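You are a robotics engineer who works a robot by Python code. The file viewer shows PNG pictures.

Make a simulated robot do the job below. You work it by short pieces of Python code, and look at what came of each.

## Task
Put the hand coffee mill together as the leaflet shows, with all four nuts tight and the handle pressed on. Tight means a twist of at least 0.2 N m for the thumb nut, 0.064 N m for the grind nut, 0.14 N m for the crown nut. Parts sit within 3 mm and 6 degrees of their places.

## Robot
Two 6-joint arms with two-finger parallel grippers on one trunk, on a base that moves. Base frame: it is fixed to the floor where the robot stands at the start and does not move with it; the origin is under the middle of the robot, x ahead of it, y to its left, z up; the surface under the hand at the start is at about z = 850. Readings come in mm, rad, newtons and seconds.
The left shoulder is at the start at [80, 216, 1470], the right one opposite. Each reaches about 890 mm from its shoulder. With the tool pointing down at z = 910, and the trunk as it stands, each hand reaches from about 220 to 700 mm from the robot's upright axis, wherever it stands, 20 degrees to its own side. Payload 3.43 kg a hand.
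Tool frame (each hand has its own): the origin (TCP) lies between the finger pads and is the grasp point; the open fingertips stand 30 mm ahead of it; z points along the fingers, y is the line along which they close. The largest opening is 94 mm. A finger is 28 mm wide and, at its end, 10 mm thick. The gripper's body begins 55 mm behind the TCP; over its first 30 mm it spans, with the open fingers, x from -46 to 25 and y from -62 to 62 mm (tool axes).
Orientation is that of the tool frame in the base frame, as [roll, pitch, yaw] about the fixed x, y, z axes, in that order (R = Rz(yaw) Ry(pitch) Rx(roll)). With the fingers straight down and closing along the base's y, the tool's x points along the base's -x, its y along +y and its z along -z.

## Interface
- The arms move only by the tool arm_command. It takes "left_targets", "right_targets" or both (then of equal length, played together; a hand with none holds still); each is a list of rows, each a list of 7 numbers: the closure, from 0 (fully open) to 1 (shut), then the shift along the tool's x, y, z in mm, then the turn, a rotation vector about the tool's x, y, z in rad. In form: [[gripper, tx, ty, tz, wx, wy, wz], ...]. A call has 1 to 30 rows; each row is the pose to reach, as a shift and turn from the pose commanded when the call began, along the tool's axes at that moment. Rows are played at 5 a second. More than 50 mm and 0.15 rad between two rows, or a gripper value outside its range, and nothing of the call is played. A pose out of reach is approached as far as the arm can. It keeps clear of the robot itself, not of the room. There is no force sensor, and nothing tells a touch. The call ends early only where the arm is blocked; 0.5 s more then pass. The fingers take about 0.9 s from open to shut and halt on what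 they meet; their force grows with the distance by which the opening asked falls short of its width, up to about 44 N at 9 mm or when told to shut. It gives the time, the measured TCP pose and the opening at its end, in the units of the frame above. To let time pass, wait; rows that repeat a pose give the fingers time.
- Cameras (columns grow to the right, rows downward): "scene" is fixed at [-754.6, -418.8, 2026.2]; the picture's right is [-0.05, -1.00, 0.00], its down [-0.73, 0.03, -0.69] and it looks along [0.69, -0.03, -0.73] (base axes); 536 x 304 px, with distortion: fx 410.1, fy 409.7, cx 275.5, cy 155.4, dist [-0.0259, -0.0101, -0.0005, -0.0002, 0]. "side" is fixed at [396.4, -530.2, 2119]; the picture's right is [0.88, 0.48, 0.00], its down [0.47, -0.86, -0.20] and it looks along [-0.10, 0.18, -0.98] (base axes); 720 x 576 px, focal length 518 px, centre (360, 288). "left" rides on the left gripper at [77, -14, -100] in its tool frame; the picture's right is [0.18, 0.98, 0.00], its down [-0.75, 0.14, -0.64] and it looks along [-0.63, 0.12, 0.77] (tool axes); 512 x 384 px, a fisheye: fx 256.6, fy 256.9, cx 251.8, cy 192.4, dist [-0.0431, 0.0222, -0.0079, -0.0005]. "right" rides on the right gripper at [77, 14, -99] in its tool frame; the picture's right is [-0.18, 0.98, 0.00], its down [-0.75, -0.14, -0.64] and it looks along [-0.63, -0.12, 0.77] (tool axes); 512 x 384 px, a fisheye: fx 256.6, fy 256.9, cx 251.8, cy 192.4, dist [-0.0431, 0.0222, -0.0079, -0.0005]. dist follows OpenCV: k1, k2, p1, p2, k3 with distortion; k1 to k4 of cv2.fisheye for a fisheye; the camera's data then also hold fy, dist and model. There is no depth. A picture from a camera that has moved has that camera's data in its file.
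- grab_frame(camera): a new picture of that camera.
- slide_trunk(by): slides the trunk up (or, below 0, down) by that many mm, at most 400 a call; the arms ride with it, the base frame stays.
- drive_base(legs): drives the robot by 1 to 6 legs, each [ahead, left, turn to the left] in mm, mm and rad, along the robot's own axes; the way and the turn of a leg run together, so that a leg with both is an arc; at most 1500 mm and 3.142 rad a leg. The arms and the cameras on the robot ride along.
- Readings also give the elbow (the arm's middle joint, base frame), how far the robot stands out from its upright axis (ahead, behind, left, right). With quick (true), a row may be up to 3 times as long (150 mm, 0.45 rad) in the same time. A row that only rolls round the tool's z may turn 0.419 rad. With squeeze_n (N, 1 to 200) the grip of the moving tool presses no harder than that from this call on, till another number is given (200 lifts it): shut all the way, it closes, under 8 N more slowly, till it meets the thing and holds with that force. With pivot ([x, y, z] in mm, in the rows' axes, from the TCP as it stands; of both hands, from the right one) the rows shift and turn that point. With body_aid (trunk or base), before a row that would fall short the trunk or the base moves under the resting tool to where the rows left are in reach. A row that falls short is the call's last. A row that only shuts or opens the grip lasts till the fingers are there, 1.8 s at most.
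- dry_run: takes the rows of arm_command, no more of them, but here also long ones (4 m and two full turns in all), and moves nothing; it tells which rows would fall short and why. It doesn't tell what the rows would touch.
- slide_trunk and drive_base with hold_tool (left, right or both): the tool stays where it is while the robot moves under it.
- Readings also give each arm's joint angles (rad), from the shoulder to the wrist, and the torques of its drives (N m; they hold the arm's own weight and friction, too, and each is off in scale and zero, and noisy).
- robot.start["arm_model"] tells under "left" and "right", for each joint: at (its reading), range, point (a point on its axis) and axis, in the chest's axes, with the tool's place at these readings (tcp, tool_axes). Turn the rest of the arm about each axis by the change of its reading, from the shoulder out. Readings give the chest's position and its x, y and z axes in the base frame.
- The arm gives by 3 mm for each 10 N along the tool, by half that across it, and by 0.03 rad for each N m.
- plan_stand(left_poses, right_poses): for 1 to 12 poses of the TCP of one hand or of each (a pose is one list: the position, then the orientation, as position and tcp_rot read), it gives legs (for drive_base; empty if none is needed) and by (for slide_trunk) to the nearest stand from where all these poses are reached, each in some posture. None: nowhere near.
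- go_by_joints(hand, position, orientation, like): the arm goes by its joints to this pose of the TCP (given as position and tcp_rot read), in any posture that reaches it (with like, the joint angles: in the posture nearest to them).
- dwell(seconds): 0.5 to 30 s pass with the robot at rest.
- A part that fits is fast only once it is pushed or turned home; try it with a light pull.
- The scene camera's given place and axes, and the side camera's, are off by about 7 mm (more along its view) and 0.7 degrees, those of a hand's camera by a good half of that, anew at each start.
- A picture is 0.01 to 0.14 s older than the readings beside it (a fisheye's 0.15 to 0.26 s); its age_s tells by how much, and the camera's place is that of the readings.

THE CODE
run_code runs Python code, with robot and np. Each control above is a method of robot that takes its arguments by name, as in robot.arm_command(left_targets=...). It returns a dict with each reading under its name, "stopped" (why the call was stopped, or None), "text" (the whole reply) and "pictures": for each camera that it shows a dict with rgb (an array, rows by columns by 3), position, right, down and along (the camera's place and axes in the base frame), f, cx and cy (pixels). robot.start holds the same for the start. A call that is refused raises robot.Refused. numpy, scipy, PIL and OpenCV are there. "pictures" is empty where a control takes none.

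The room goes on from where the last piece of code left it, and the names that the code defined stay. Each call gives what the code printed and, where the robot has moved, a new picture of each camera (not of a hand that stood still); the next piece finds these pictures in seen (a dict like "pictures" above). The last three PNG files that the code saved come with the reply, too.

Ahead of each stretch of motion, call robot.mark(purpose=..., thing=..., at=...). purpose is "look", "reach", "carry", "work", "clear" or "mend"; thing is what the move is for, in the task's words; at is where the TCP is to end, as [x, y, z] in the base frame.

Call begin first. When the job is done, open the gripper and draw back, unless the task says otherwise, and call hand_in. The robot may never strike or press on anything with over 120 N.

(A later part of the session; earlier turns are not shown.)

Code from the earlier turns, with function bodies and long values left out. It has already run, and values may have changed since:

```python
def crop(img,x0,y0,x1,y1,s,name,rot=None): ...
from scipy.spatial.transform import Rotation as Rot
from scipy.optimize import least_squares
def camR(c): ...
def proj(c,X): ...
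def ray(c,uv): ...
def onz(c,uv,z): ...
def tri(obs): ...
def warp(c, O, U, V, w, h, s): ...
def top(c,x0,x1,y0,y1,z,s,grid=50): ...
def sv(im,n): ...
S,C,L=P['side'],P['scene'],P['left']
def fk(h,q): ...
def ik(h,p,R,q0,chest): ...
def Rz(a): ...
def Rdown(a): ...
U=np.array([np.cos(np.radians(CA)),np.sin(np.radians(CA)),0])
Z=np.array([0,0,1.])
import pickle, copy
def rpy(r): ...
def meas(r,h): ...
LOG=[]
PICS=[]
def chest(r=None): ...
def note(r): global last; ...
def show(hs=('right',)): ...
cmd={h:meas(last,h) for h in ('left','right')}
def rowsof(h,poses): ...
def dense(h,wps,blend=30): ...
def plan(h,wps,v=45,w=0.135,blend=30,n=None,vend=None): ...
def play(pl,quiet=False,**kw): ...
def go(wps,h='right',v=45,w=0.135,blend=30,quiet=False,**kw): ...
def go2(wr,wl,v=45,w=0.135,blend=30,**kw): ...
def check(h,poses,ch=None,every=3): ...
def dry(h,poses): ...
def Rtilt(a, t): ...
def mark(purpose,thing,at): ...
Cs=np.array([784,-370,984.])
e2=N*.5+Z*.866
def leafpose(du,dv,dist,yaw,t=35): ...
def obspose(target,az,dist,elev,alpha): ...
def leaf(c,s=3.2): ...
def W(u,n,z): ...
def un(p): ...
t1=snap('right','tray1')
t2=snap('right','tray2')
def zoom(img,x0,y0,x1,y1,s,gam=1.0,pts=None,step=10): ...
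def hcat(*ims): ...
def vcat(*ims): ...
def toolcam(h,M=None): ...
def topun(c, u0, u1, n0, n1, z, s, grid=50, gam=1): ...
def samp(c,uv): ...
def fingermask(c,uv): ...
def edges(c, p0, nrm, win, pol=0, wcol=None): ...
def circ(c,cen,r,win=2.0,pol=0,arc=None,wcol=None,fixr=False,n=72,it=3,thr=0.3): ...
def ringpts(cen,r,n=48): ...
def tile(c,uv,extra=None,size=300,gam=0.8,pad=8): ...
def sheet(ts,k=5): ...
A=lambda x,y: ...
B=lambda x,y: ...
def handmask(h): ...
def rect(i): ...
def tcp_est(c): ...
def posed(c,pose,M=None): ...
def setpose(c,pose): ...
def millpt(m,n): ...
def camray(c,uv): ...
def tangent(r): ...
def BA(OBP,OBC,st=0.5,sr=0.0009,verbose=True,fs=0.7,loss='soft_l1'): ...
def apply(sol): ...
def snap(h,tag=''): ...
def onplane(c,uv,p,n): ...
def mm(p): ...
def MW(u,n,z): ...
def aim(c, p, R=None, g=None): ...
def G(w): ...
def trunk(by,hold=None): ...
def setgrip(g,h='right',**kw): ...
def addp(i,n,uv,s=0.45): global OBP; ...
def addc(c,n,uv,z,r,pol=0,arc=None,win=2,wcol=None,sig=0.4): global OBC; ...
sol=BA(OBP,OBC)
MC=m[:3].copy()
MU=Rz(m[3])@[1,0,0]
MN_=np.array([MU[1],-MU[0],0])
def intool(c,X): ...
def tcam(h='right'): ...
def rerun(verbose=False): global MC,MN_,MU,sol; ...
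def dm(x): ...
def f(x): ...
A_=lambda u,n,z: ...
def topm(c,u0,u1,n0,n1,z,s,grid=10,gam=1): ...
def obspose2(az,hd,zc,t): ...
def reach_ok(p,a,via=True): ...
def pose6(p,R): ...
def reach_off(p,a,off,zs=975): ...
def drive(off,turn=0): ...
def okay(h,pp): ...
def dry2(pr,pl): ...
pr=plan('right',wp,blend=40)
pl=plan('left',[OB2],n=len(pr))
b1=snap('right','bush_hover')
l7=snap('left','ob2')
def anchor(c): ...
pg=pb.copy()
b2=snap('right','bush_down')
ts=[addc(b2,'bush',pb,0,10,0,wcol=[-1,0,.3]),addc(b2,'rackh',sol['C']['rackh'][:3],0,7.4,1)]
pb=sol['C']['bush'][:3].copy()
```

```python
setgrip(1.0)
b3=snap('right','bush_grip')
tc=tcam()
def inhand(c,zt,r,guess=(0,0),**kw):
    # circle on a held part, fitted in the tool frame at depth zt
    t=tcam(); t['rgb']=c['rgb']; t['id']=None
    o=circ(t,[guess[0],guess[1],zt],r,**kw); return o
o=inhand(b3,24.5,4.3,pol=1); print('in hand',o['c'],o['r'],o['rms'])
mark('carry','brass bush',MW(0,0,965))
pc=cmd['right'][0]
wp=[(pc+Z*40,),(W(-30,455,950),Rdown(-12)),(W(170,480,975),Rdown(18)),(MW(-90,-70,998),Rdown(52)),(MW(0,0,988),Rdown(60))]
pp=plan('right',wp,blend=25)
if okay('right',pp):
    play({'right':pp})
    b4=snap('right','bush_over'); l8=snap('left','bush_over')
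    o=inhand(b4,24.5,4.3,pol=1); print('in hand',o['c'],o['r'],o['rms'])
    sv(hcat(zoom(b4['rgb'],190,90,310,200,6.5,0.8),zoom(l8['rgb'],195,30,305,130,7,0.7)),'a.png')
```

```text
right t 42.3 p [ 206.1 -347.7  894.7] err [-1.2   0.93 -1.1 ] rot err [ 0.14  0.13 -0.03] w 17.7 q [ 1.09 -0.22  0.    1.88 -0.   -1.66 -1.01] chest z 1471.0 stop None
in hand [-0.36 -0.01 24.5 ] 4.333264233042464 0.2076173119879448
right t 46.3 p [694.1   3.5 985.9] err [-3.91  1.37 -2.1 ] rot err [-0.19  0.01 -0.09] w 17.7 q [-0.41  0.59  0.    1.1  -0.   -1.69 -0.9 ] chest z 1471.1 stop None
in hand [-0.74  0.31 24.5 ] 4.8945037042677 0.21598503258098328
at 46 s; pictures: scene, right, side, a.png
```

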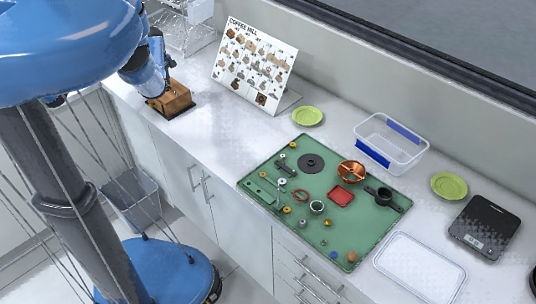

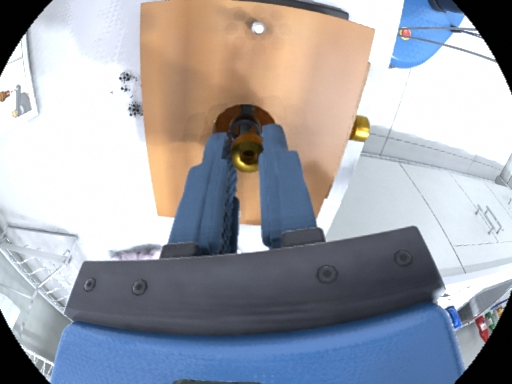

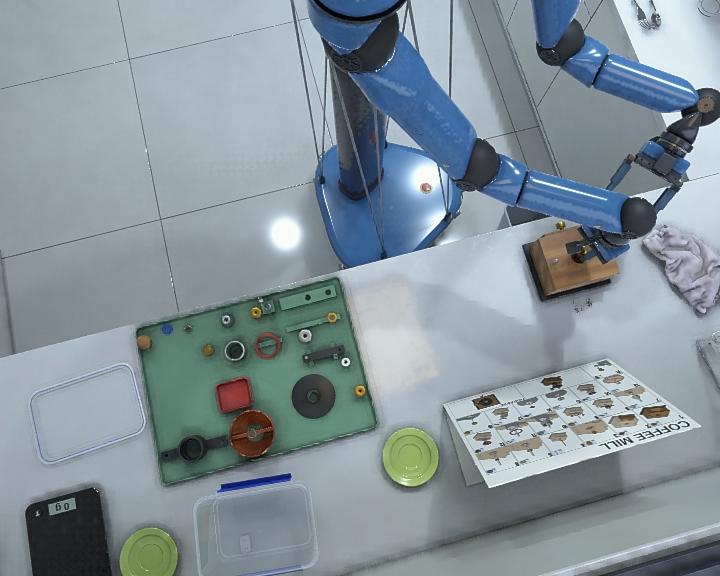

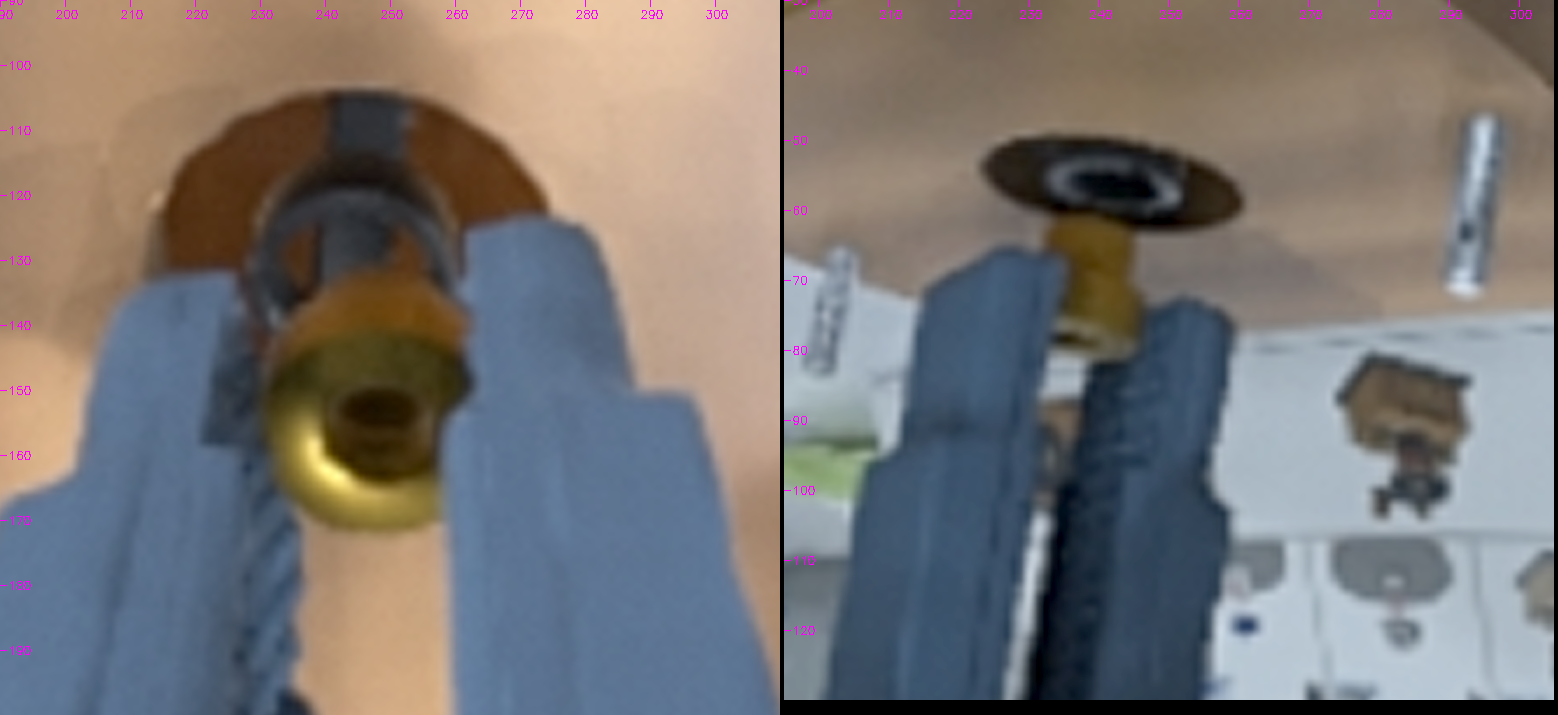

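```python
MD=dict(a=79.85,b=64.5,rh=19.65)
def wood(col): return (col[...,0]>col[...,2]*1.12+3)&(col[...,0]>col[...,1]*1.05)&(col[...,0]>70)&(col[...,1]<col[...,2]*2.0)
def mill_edges(c,win=3.0,hole=True):
    a,b,rh=MD['a'],MD['b'],MD['rh']; zt=MC[2]; P0=[];Nn=[];K=[]
    for k,(sg,ax) in enumerate([(1,0),(-1,0),(1,1),(-1,1)]):
        for t in np.arange(-1,1.001,0.04):
            if abs(t)>0.95: continue
            P0.append(MW(sg*a,t*b,zt) if ax==0 else MW(t*a,sg*b,zt)); Nn.append(sg*(MU if ax==0 else MN_)); K.append(k)
    if hole:
        for th in np.arange(0,6.28,0.13):
            d=MU*np.cos(th)+MN_*np.sin(th); P0.append(MW(0,0,zt)+d*rh); Nn.append(-d); K.append(4)
    P0,Nn,K=np.array(P0),np.array(Nn),np.array(K)
    mmpp=1/np.linalg.norm(proj(c,P0+Nn*.5)-proj(c,P0-Nn*.5),axis=1).clip(1e-3)
    # per-point window in mm, about win pixels or mm, whichever is larger
    sc=np.maximum(1,mmpp); tt,st,ok=edges(c,P0,Nn*sc[:,None],win); tt=tt*sc
    X=P0+Nn*tt[:,None]
    ins=samp(c,proj(c,X-Nn*(2.5*sc)[:,None])[None])[0]; out=samp(c,proj(c,X+Nn*(2.5*sc)[:,None])[None])[0]
    blue=(out[:,2]>out[:,0]*1.25)&(out.sum(1)<450)
    ok&=wood(ins)&~blue&(st>7)&np.isfinite(tt)
    return proj(c,X[ok]),K[ok],mmpp[ok]
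def mill_res(cam,uv,K,mmpp,M=None,D=None):
    mc,mu=M or (MC,MU); a,b,rh=D if D is not None else (MD['a'],MD['b'],MD['rh']); mn=np.array([mu[1],-mu[0],0])
    X=onz(cam,uv,mc[2])-mc; u,n=X@mu,X@mn
    r=np.choose(K,[u-a,-u-a,n-b,-n-b,np.hypot(u,n)-rh]); return r/mmpp
def dpose(nom,x): return nom[0]+x[:3],Rot.from_rotvec(x[3:]/200).as_matrix()@nom[1]
def locate(c,hole=True,verbose=True,st=0.6):
    nom=tcp_est(c); x=np.zeros(6); setpose(c,nom)
    for it,win in enumerate((3.5,2.2)):
        uv,K,mp=mill_edges(c,win,hole)
        f=lambda x: np.r_[mill_res(posed(c,dpose(nom,x)),uv,K,mp)/0.6,x[:3]/st,x[3:]/200/0.0012]
        rho=lambda x: (lambda r: np.r_[np.sign(r[:-6])*np.sqrt(np.log1p(r[:-6]**2)),r[-6:]])(f(x))
        x=least_squares(rho,x).x; setpose(c,dpose(nom,x))
    r=f(x)[:-6]*0.6; c['pose_fix']=c['pose']; c['medges']=(uv[np.abs(r)<0.8],K[np.abs(r)<0.8],mp[np.abs(r)<0.8])
    if verbose: print(c['id'],c['cam'],'dp',x[:3],'dr',np.degrees(x[3:]/200),'n',np.bincount(K,minlength=5),'med',[round(float(np.median(r[K==k])),2) if (K==k).any() else None for k in range(5)],'mad %.2f'%np.median(np.abs(r)))
    return c
MPICS=[PICS[k] for k in (1,5,9,21,22,23,25,28)]+[l7,b4,l8]
for c in MPICS: locate(c)
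sv(vcat(hcat(zoom(b4['rgb'],120,0,400,240,2.6,pts=[b4['medges'][0]]),zoom(l8['rgb'],130,0,370,130,3,pts=[l8['medges'][0]])),hcat(zoom(PICS[25]['rgb'],0,40,260,280,2.6,pts=[PICS[25]['medges'][0]]),zoom(PICS[1]['rgb'],150,40,340,230,3.3,pts=[PICS[1]['medges'][0]]))),'a.png')
```

```text
1 left dp [ 0.7   0.31 -1.56] dr [0.09 0.01 0.01] n [42 44 42 46 48] med [-0.16, -0.06, 0.27, 1.37, -0.01] mad 0.21
5 left dp [-1.28 -1.69  0.14] dr [-0.01  0.    0.01] n [38 41 16 44 47] med [-0.22, -0.21, 0.43, 0.14, 0.19] mad 0.20
9 left dp [ 1.28  0.2  -0.  ] dr [-0.06  0.07  0.06] n [47 18 38 47 47] med [-0.04, -0.61, -0.01, 0.06, -0.07] mad 0.29
21 right dp [ 0.22 -0.71 -0.24] dr [ 0.    0.03 -0.03] n [17  5 24 31 49] med [0.81, -0.15, -0.22, 0.11, 0.01] mad 0.19
22 left dp [ 0.06 -0.12 -0.36] dr [ 0.06  0.04 -0.01] n [47 17 23 47 44] med [-0.01, -0.51, 0.09, 0.06, -0.1] mad 0.24
23 right dp [1.16 0.16 0.38] dr [-0.02 -0.08 -0.04] n [ 6 15 29 30 49] med [0.45, 0.11, -0.13, 0.08, -0.05] mad 0.14
25 right dp [1.14 0.11 0.64] dr [-0.03 -0.04 -0.04] n [ 0 38 30 18 39] med [None, 0.02, -0.1, -0.03, 0.0] mad 0.14
28 right dp [ 1.07  0.58 -0.66] dr [-0.06 -0.14 -0.03] n [ 1 16 27 33 48] med [-1.79, 0.38, -0.28, -0.05, 0.03] mad 0.20
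31 left dp [-0.28 -1.62 -0.14] dr [ 0.08  0.15 -0.07] n [47 40 47 47 45] med [0.01, -0.15, 0.4, 0.08, -0.07] mad 0.18
34 right dp [2.08 0.96 0.01] dr [ 0.03 -0.08  0.01] n [10 18 47 43 21] med [-0.54, -0.29, 0.05, 2.26, 0.35] mad 0.28
35 left dp [ 0.56 -0.34 -0.8 ] dr [ 0.03  0.09 -0.02] n [47 25 24 46 33] med [-0.01, -0.19, 0.15, 0.08, 0.09] mad 0.17
at 46 s; pictures: a.png
```

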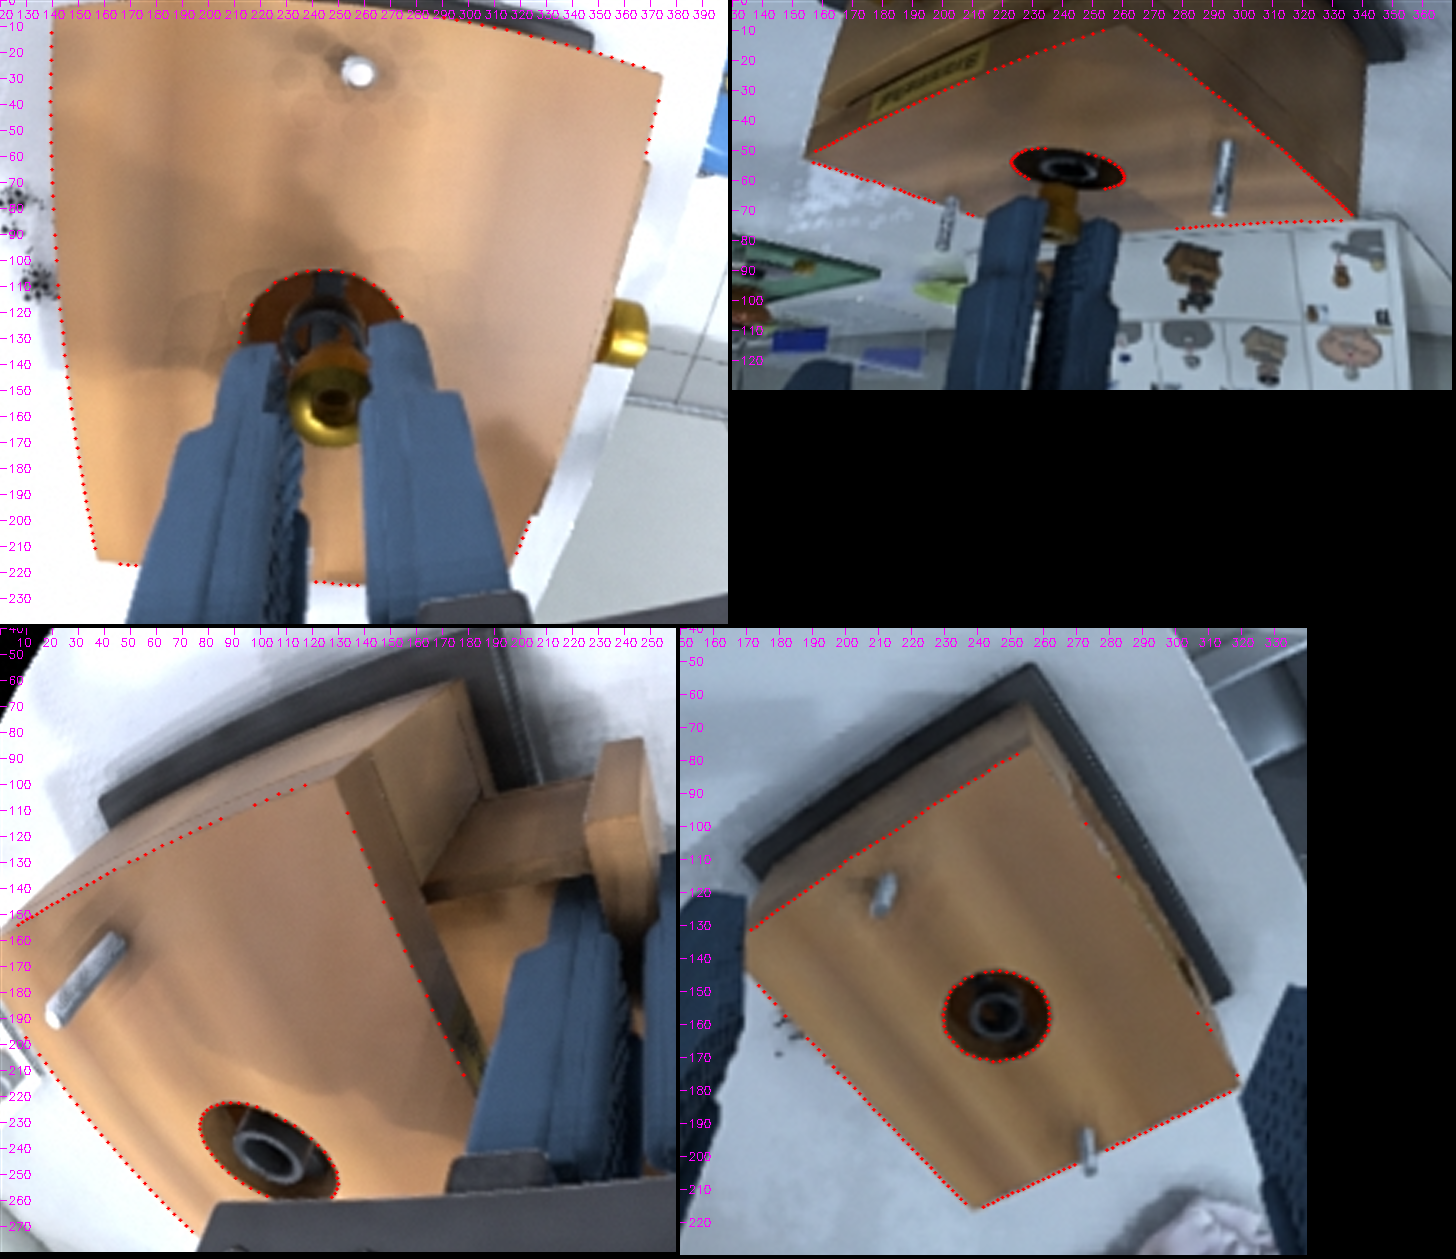

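```python
for k in (25,5,28,1):
    c=PICS[k]; o=circ(c,MC,7.3,1.5,1); o2=circ(c,MC,9.6,1.3,-1); print(k,'in',mm(o['c']),round(o['r'],2),round(o['rms'],2),'out',mm(o2['c']),round(o2['r'],2))
def tw(c,X): p,R=c['pose']; return np.asarray(X,float)@R.T+p
print('tcp',mm(b4['pose'][0]),'hub in tool',intool(b4,MC))
ctr=np.array([-0.4,0,24.5])
rings=[ringpts(ctr,10),ringpts(ctr+[0,0,7.5],10),ringpts(ctr+[0,0,17.5],7)]
sv(hcat(zoom(b4['rgb'],220,105,275,180,14,0.7,pts=[proj(b4,tw(b4,r)) for r in rings]+[proj(b4,ringpts(MC,7.3))],step=5),zoom(l8['rgb'],218,42,268,92,15,0.6,pts=[proj(l8,tw(b4,r[::2])) for r in rings]+[proj(l8,ringpts(MC,7.3,24))],step=5)),'a.png')
```

```text
25 in [  0.24  -0.18 934.84] 7.22 0.23 out [  0.31   0.08 934.84] 9.99
5 in [ -0.1   -0.05 934.84] 7.63 0.1 out [ -0.02  -0.05 934.84] 10.05
28 in [  0.1    0.08 934.84] 7.28 0.15 out [  0.29   0.47 934.84] 10.09
1 in [  0.01  -0.33 934.84] 7.18 0.12 out [ -0.26  -0.23 934.84] 10.01
tcp [ -0.19  -2.55 984.99] hub in tool [ 0.44 -2.39 50.16]
at 46 s; pictures: a.png
```

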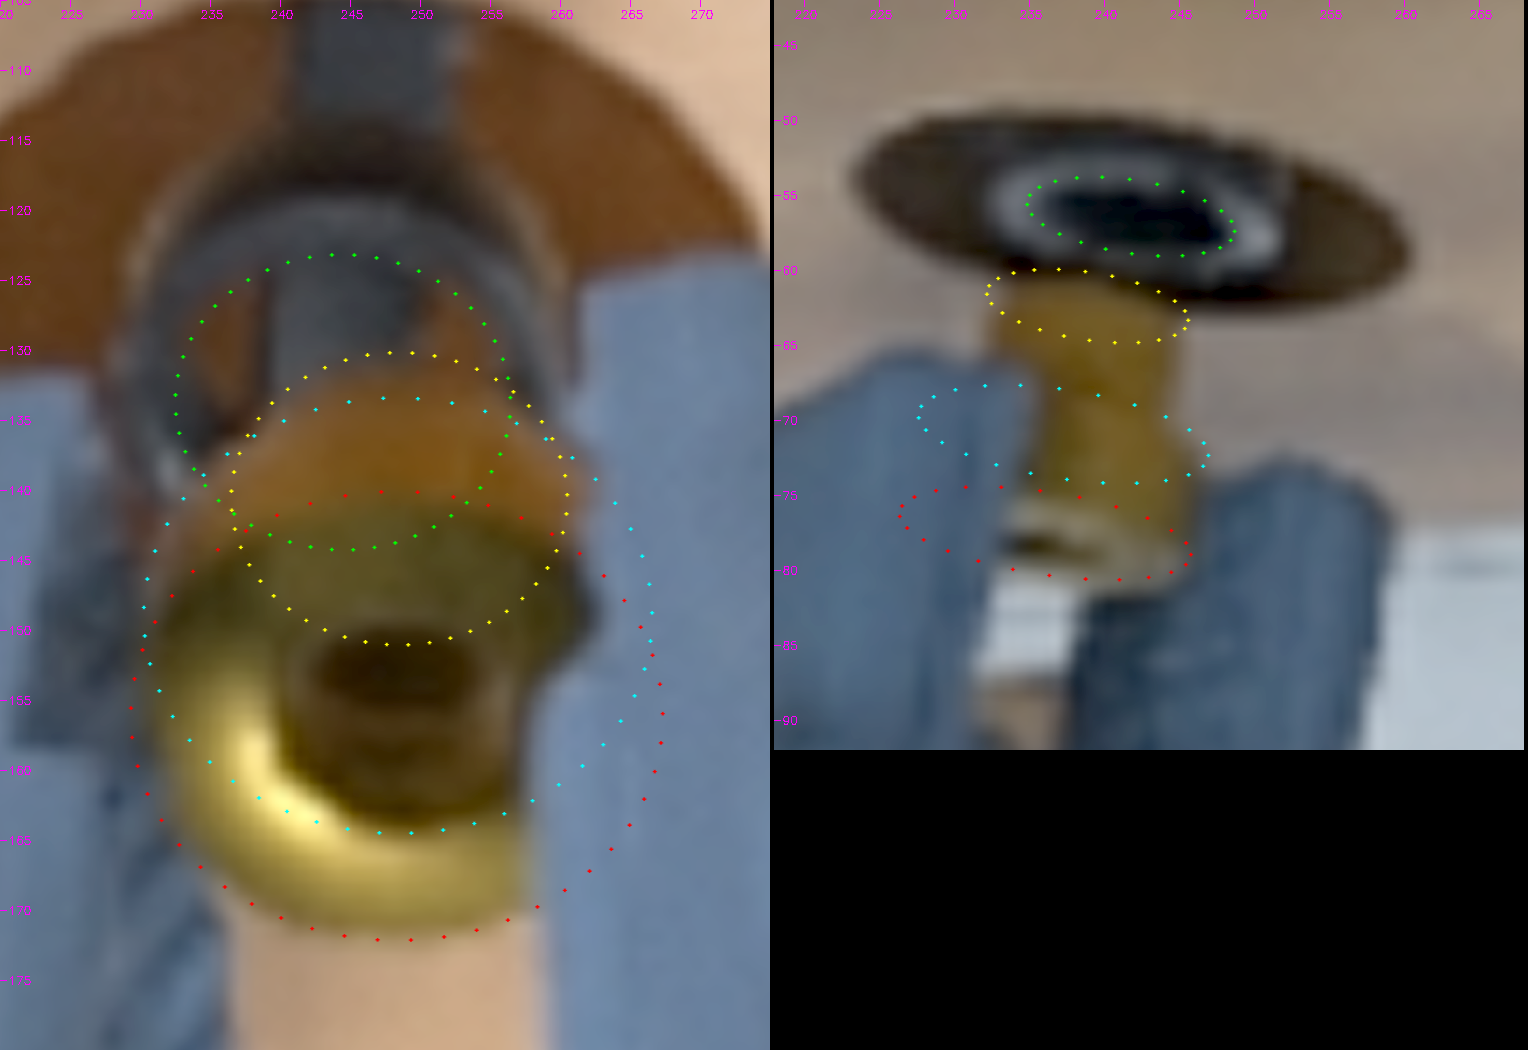

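```python
def shift_to(c,part_tool,target,dz=0):
    # command that puts the held point part_tool at target (world, as located in picture c)
    d=np.asarray(target,float)+Z*dz-tw(c,part_tool); return c['cmd'][0]+d
bot=np.array([-0.4,0,41.5])
go([(shift_to(b4,bot,MC,2.0),)],v=5)
b5=locate(snap('right','bush_near')); l9=locate(snap('left','bush_near'))
print('bottom',mm(tw(b5,bot)))
rings=[ringpts(ctr,10),ringpts(ctr+[0,0,7.5],10),ringpts(bot,6.7)]
sv(hcat(zoom(b5['rgb'],220,105,275,180,14,0.7,pts=[proj(b5,tw(b5,r)) for r in rings]+[proj(b5,ringpts(MC,7.3))],step=5),zoom(l9['rgb'],218,42,268,92,15,0.6,pts=[proj(l9,tw(b5,r[::2])) for r in rings]+[proj(l9,ringpts(MC,7.3,24))],step=5)),'a.png')
```

```text
right t 47.4 p [697.8   2.3 978.1] err [-1.86  2.12 -3.25] rot err [-0.16  0.07 -0.15] w 17.7 q [-0.41  0.6   0.    1.06 -0.   -1.67 -0.9 ] chest z 1471.0 stop None
36 right dp [ 0.62 -0.24  0.52] dr [ 0.01 -0.06  0.02] n [ 8 19 47 45 17] med [-0.6, -0.31, 0.06, 1.73, 0.39] mad 0.28
37 left dp [ 0.1  -0.81 -0.38] dr [ 0.05  0.08 -0.04] n [47 26 24 47 35] med [0.01, -0.18, 0.23, 0.13, 0.04] mad 0.18
bottom [ -0.12   0.67 937.99]
at 47 s; pictures: scene, right, side, a.png
```

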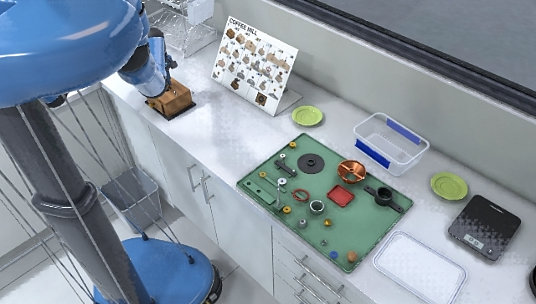

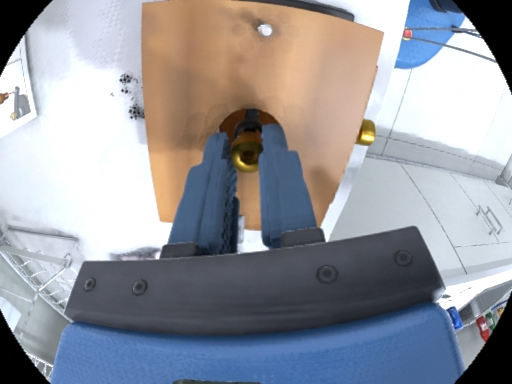

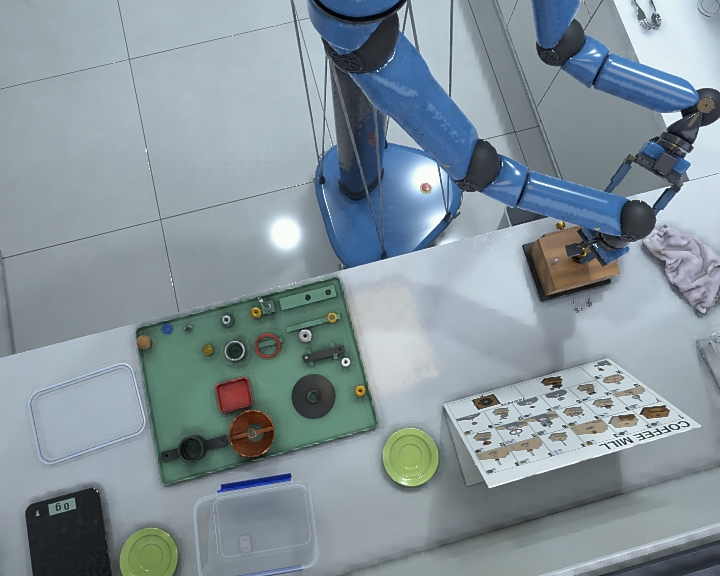

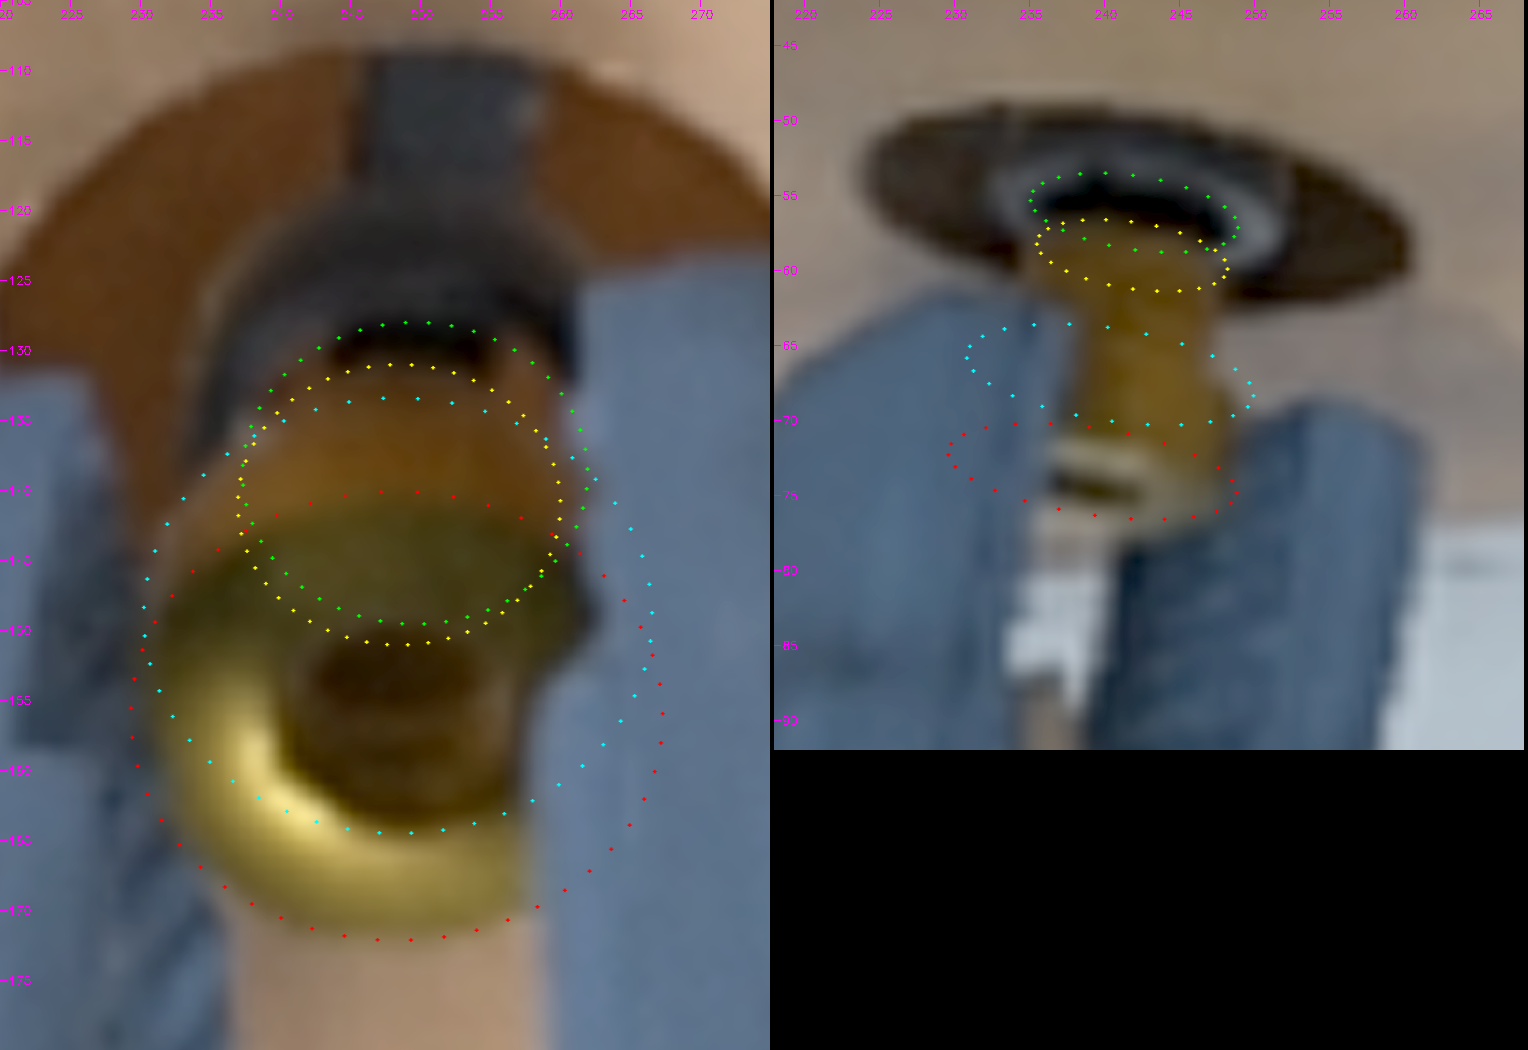

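```python
pc=cmd['right'][0]+MU*0.5-MN_*0.6
go([(pc-Z*2,),(pc-Z*15.2,)],v=4,blend=0)
b6=locate(snap('right','bush_in')); l10=locate(snap('left','bush_in'))
print('bottom',mm(tw(b6,bot)),'cmd-act',b6['cmd'][0]-b6['pose'][0],'before',b5['cmd'][0]-b5['pose'][0]); print(LOG[-2]['right_joint torques'],LOG[-1]['right_joint torques'])
sv(hcat(zoom(b6['rgb'],220,105,275,180,14,0.7,pts=[proj(b6,tw(b6,r)) for r in rings]+[proj(b6,ringpts(MC,7.3))],step=5),zoom(l10['rgb'],218,42,268,92,15,0.6,pts=[proj(l10,tw(b6,r[::2])) for r in rings]+[proj(l10,ringpts(MC,7.3,24))],step=5)),'a.png')
```

```text
right t 48.5 p [696.3   3.2 966.9] err [-3.31  2.24  0.75] rot err [-0.22 -0.04 -0.09] w 17.7 q [-0.41  0.6   0.    1.02 -0.01 -1.62 -0.9 ] chest z 1469.0 stop None
38 right dp [ 1.04  0.07 -1.02] dr [ 0.02 -0.08  0.01] n [ 9 17 47 43 15] med [-0.89, -0.28, 0.05, 0.52, 0.65] mad 0.31
39 left dp [ 0.47 -0.5  -0.65] dr [ 0.04  0.09 -0.03] n [47 27 26 46  4] med [0.02, -0.17, 0.22, 0.05, -0.14] mad 0.17
bottom [  0.18  -0.03 924.64] cmd-act [ 1.76 -1.15  0.01] before [ 1.43 -1.19  1.86]
[0.43, 19.73, -0.18, 6.8, -0.06, 0.08, -0.03] [-0.21, 16.92, -0.14, 5.86, 0.04, 0.03, -0.02]
at 49 s; pictures: scene, right, side, a.png
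```

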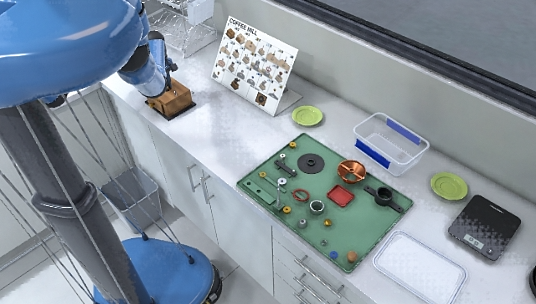

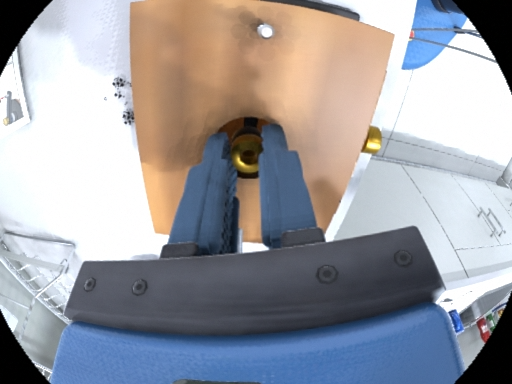

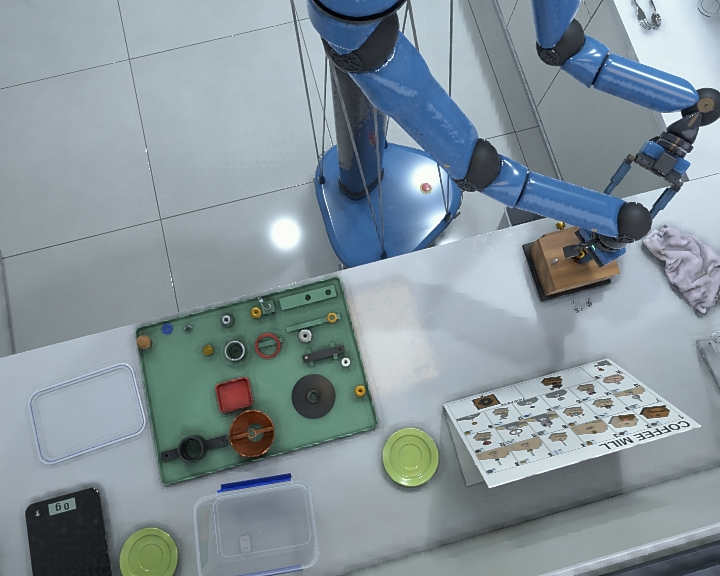

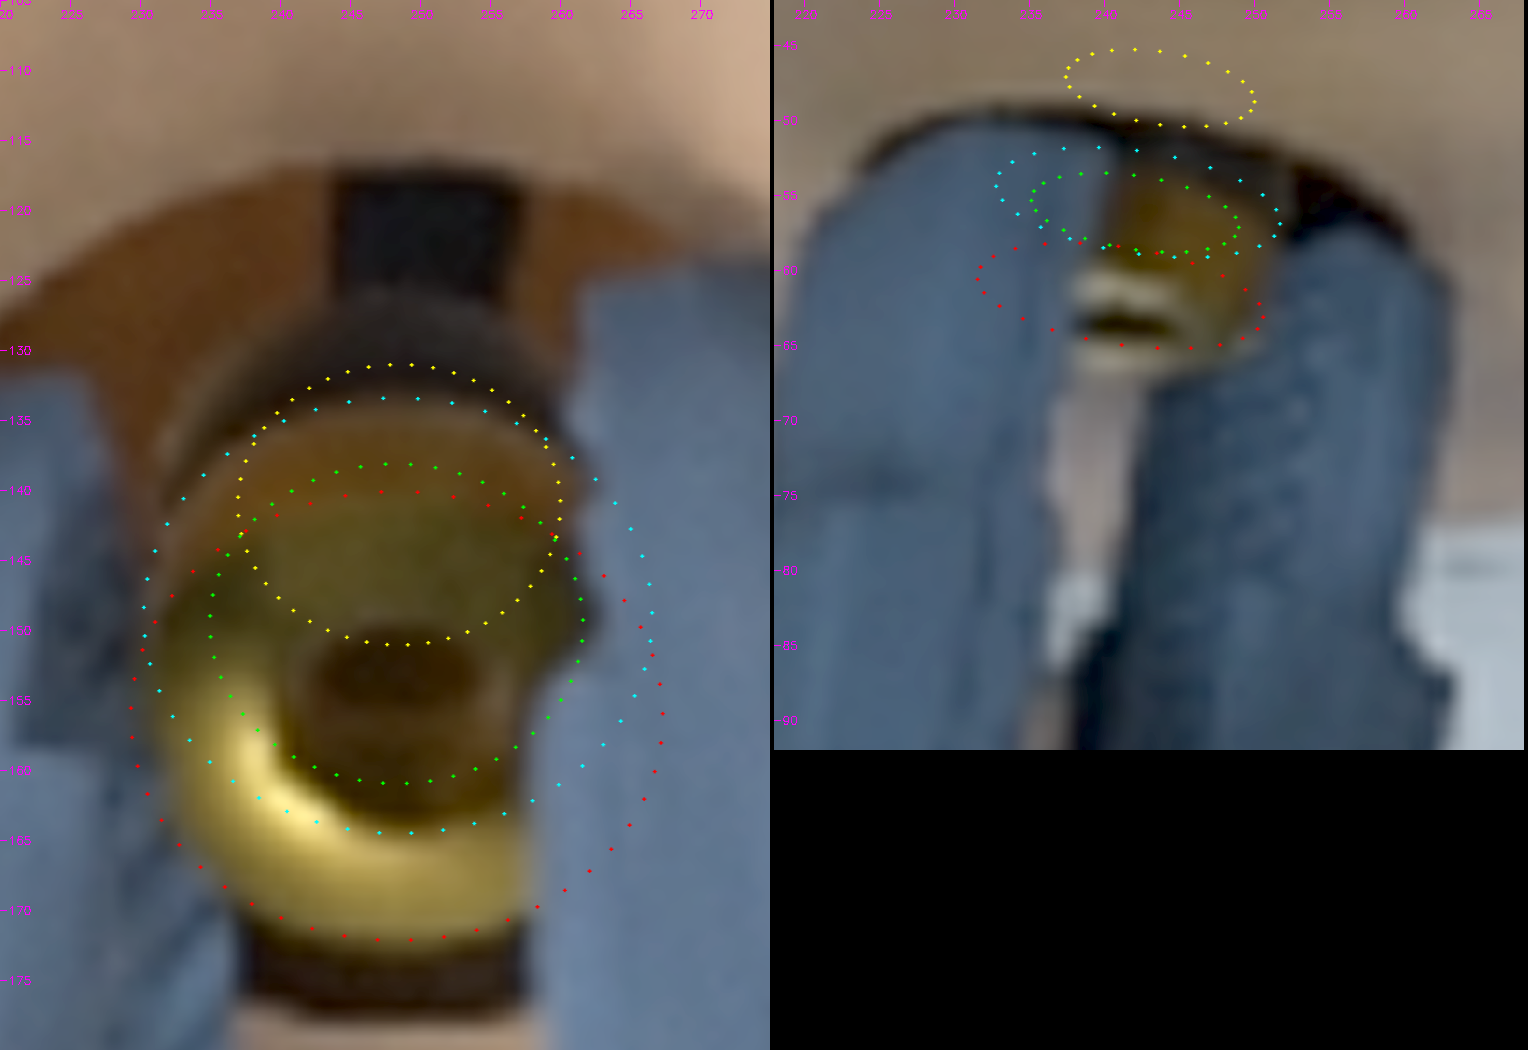

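```python
pc=cmd['right'][0]; R_=cmd['right'][1]
mark('work','brass bush',MW(0,0,965))
play({'right':[(pc-Z*1.5,R_,1),(pc-Z*3,R_,1)]})
b7=locate(snap('right','bush_press')); print(mm(b7['pose'][0]),LOG[-1]['right_joint torques'])
mark('clear','brass bush',MW(0,0,1000))
play({'right':[(pc+Z*1,R_,1),(pc+Z*1.5,R_,G(30))]},quiet=True)
go([(pc+Z*32,R_,G(32))],v=20)
b8=locate(snap('right','bush_done')); l11=locate(snap('left','bush_done'))
def rr(zs,rs,n=32): return [ringpts(np.r_[MC[:2],z],r,n) for z,r in zip(zs,rs)]
sv(hcat(zoom(b8['rgb'],215,85,285,160,11,0.7,pts=[proj(b8,r) for r in rr([943,934.8],[10,10])],step=5),zoom(l11['rgb'],218,42,268,92,15,0.6,pts=[proj(l11,r) for r in rr([943,934.8],[10,10])],step=5)),'a.png')
```

```text
right t 49.2 p [696.4   3.3 966.9] err [-3.21  2.34  3.75] rot err [-0.26  0.11 -0.09] w 17.7 q [-0.41  0.61  0.    1.01 -0.01 -1.62 -0.9 ] chest z 1470.3 stop None
40 right dp [ 1.11 -0.04 -1.  ] dr [ 0.03 -0.08 -0.01] n [ 9 17 47 43 15] med [-1.19, -0.3, 0.09, 0.5, 0.6] mad 0.34
[ -0.07   0.03 966.13] [-0.46, 13.83, -0.18, 3.59, 0.11, 0.77, 0.05]
right t 51.4 p [696.7   2.3 996.9] err [-2.91  1.34 -1.25] rot err [ 0.27  0.01 -0.15] w 31.6 q [-0.41  0.6   0.    1.12  0.   -1.72 -0.9 ] chest z 1469.4 stop None
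41 right dp [ 1.29  0.48 -0.66] dr [ 0.04 -0.06 -0.01] n [15 19 46 36 44] med [-0.5, -0.27, 0.08, 2.3, 0.28] mad 0.29
42 left dp [-0.12 -0.23 -0.49] dr [ 0.03  0.09 -0.04] n [47 31 31 46 49] med [0.03, -0.11, 0.23, 0.04, -0.04] mad 0.16
at 51 s; pictures: scene, right, side, a.png
```

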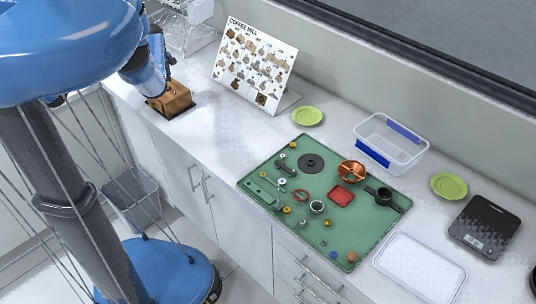

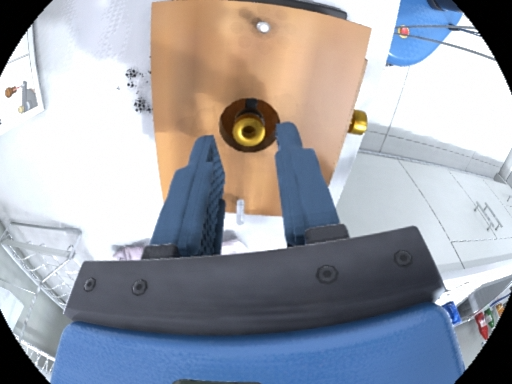

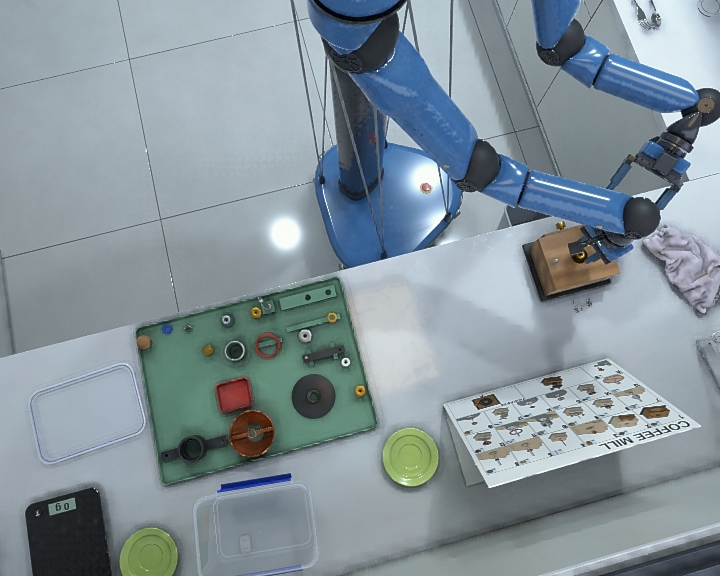

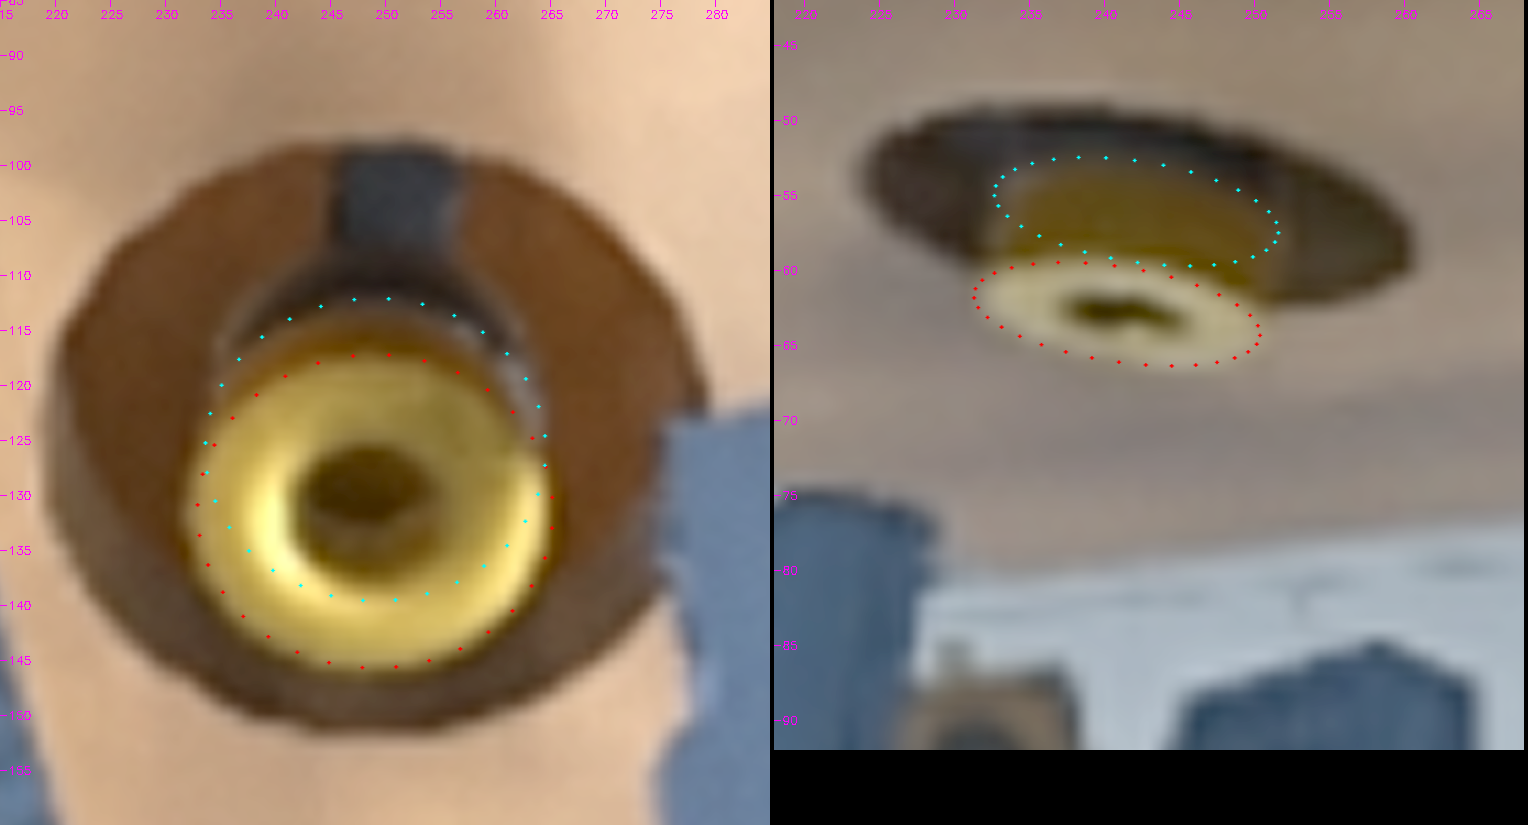

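```python
setpose(b1,sol['po'][b1['id']])
for nm,obs in [('collar',[(t2,(69.3,72.3)),(b1,(52.5,86.5))]),('sq top',[(t2,(52.5,83.5)),(b1,(27.5,102.5))]),('blk',[(t2,(80.5,52.5)),(b1,(69.5,103.5))]),('nutA',[(t2,(84,101)),(b1,(28.5,90))])]:
    X,e=tri(obs); print(nm,un(X),e)
sh=tri([(t2,(69.3,72.3)),(b1,(52.5,86.5))])[0]
ax=np.array([np.r_[sh[:2],z] for z in np.arange(860,1011,10)])
sv(hcat(zoom(t2['rgb'],0,50,100,135,7,0.8,pts=[proj(t2,ax)]),zoom(l7['rgb'],40,60,90,130,9,0.7,pts=[proj(l7,ax)])),'a.png')
sv(hcat(zoom(S['rgb'],250,290,280,320,20,pts=[proj(S,ax)]),zoom(C['rgb'],265,172,295,218,16,pts=[proj(C,ax)])),'b.png')
sv(warp(PICS[10],Cs+U*10+e2*125,-U,-e2,150,170,8),'c.png')
```

```text
collar [-235.98  398.86  872.29] [array([ 0.2, -0.5]), array([-0.5, -0.2])]
sq top [-237.78  400.08  899.98] [array([ 0. , -0.1]), array([-0.1, -0. ])]
blk [-221.94  413.37  867.75] [array([ 0.2, -0.6]), array([-0.5, -0.3])]
nutA [-267.73  404.98  869.96] [array([ 0.1, -0.3]), array([-0.2, -0.1])]
at 51 s; pictures: a.png, b.png, c.png
```

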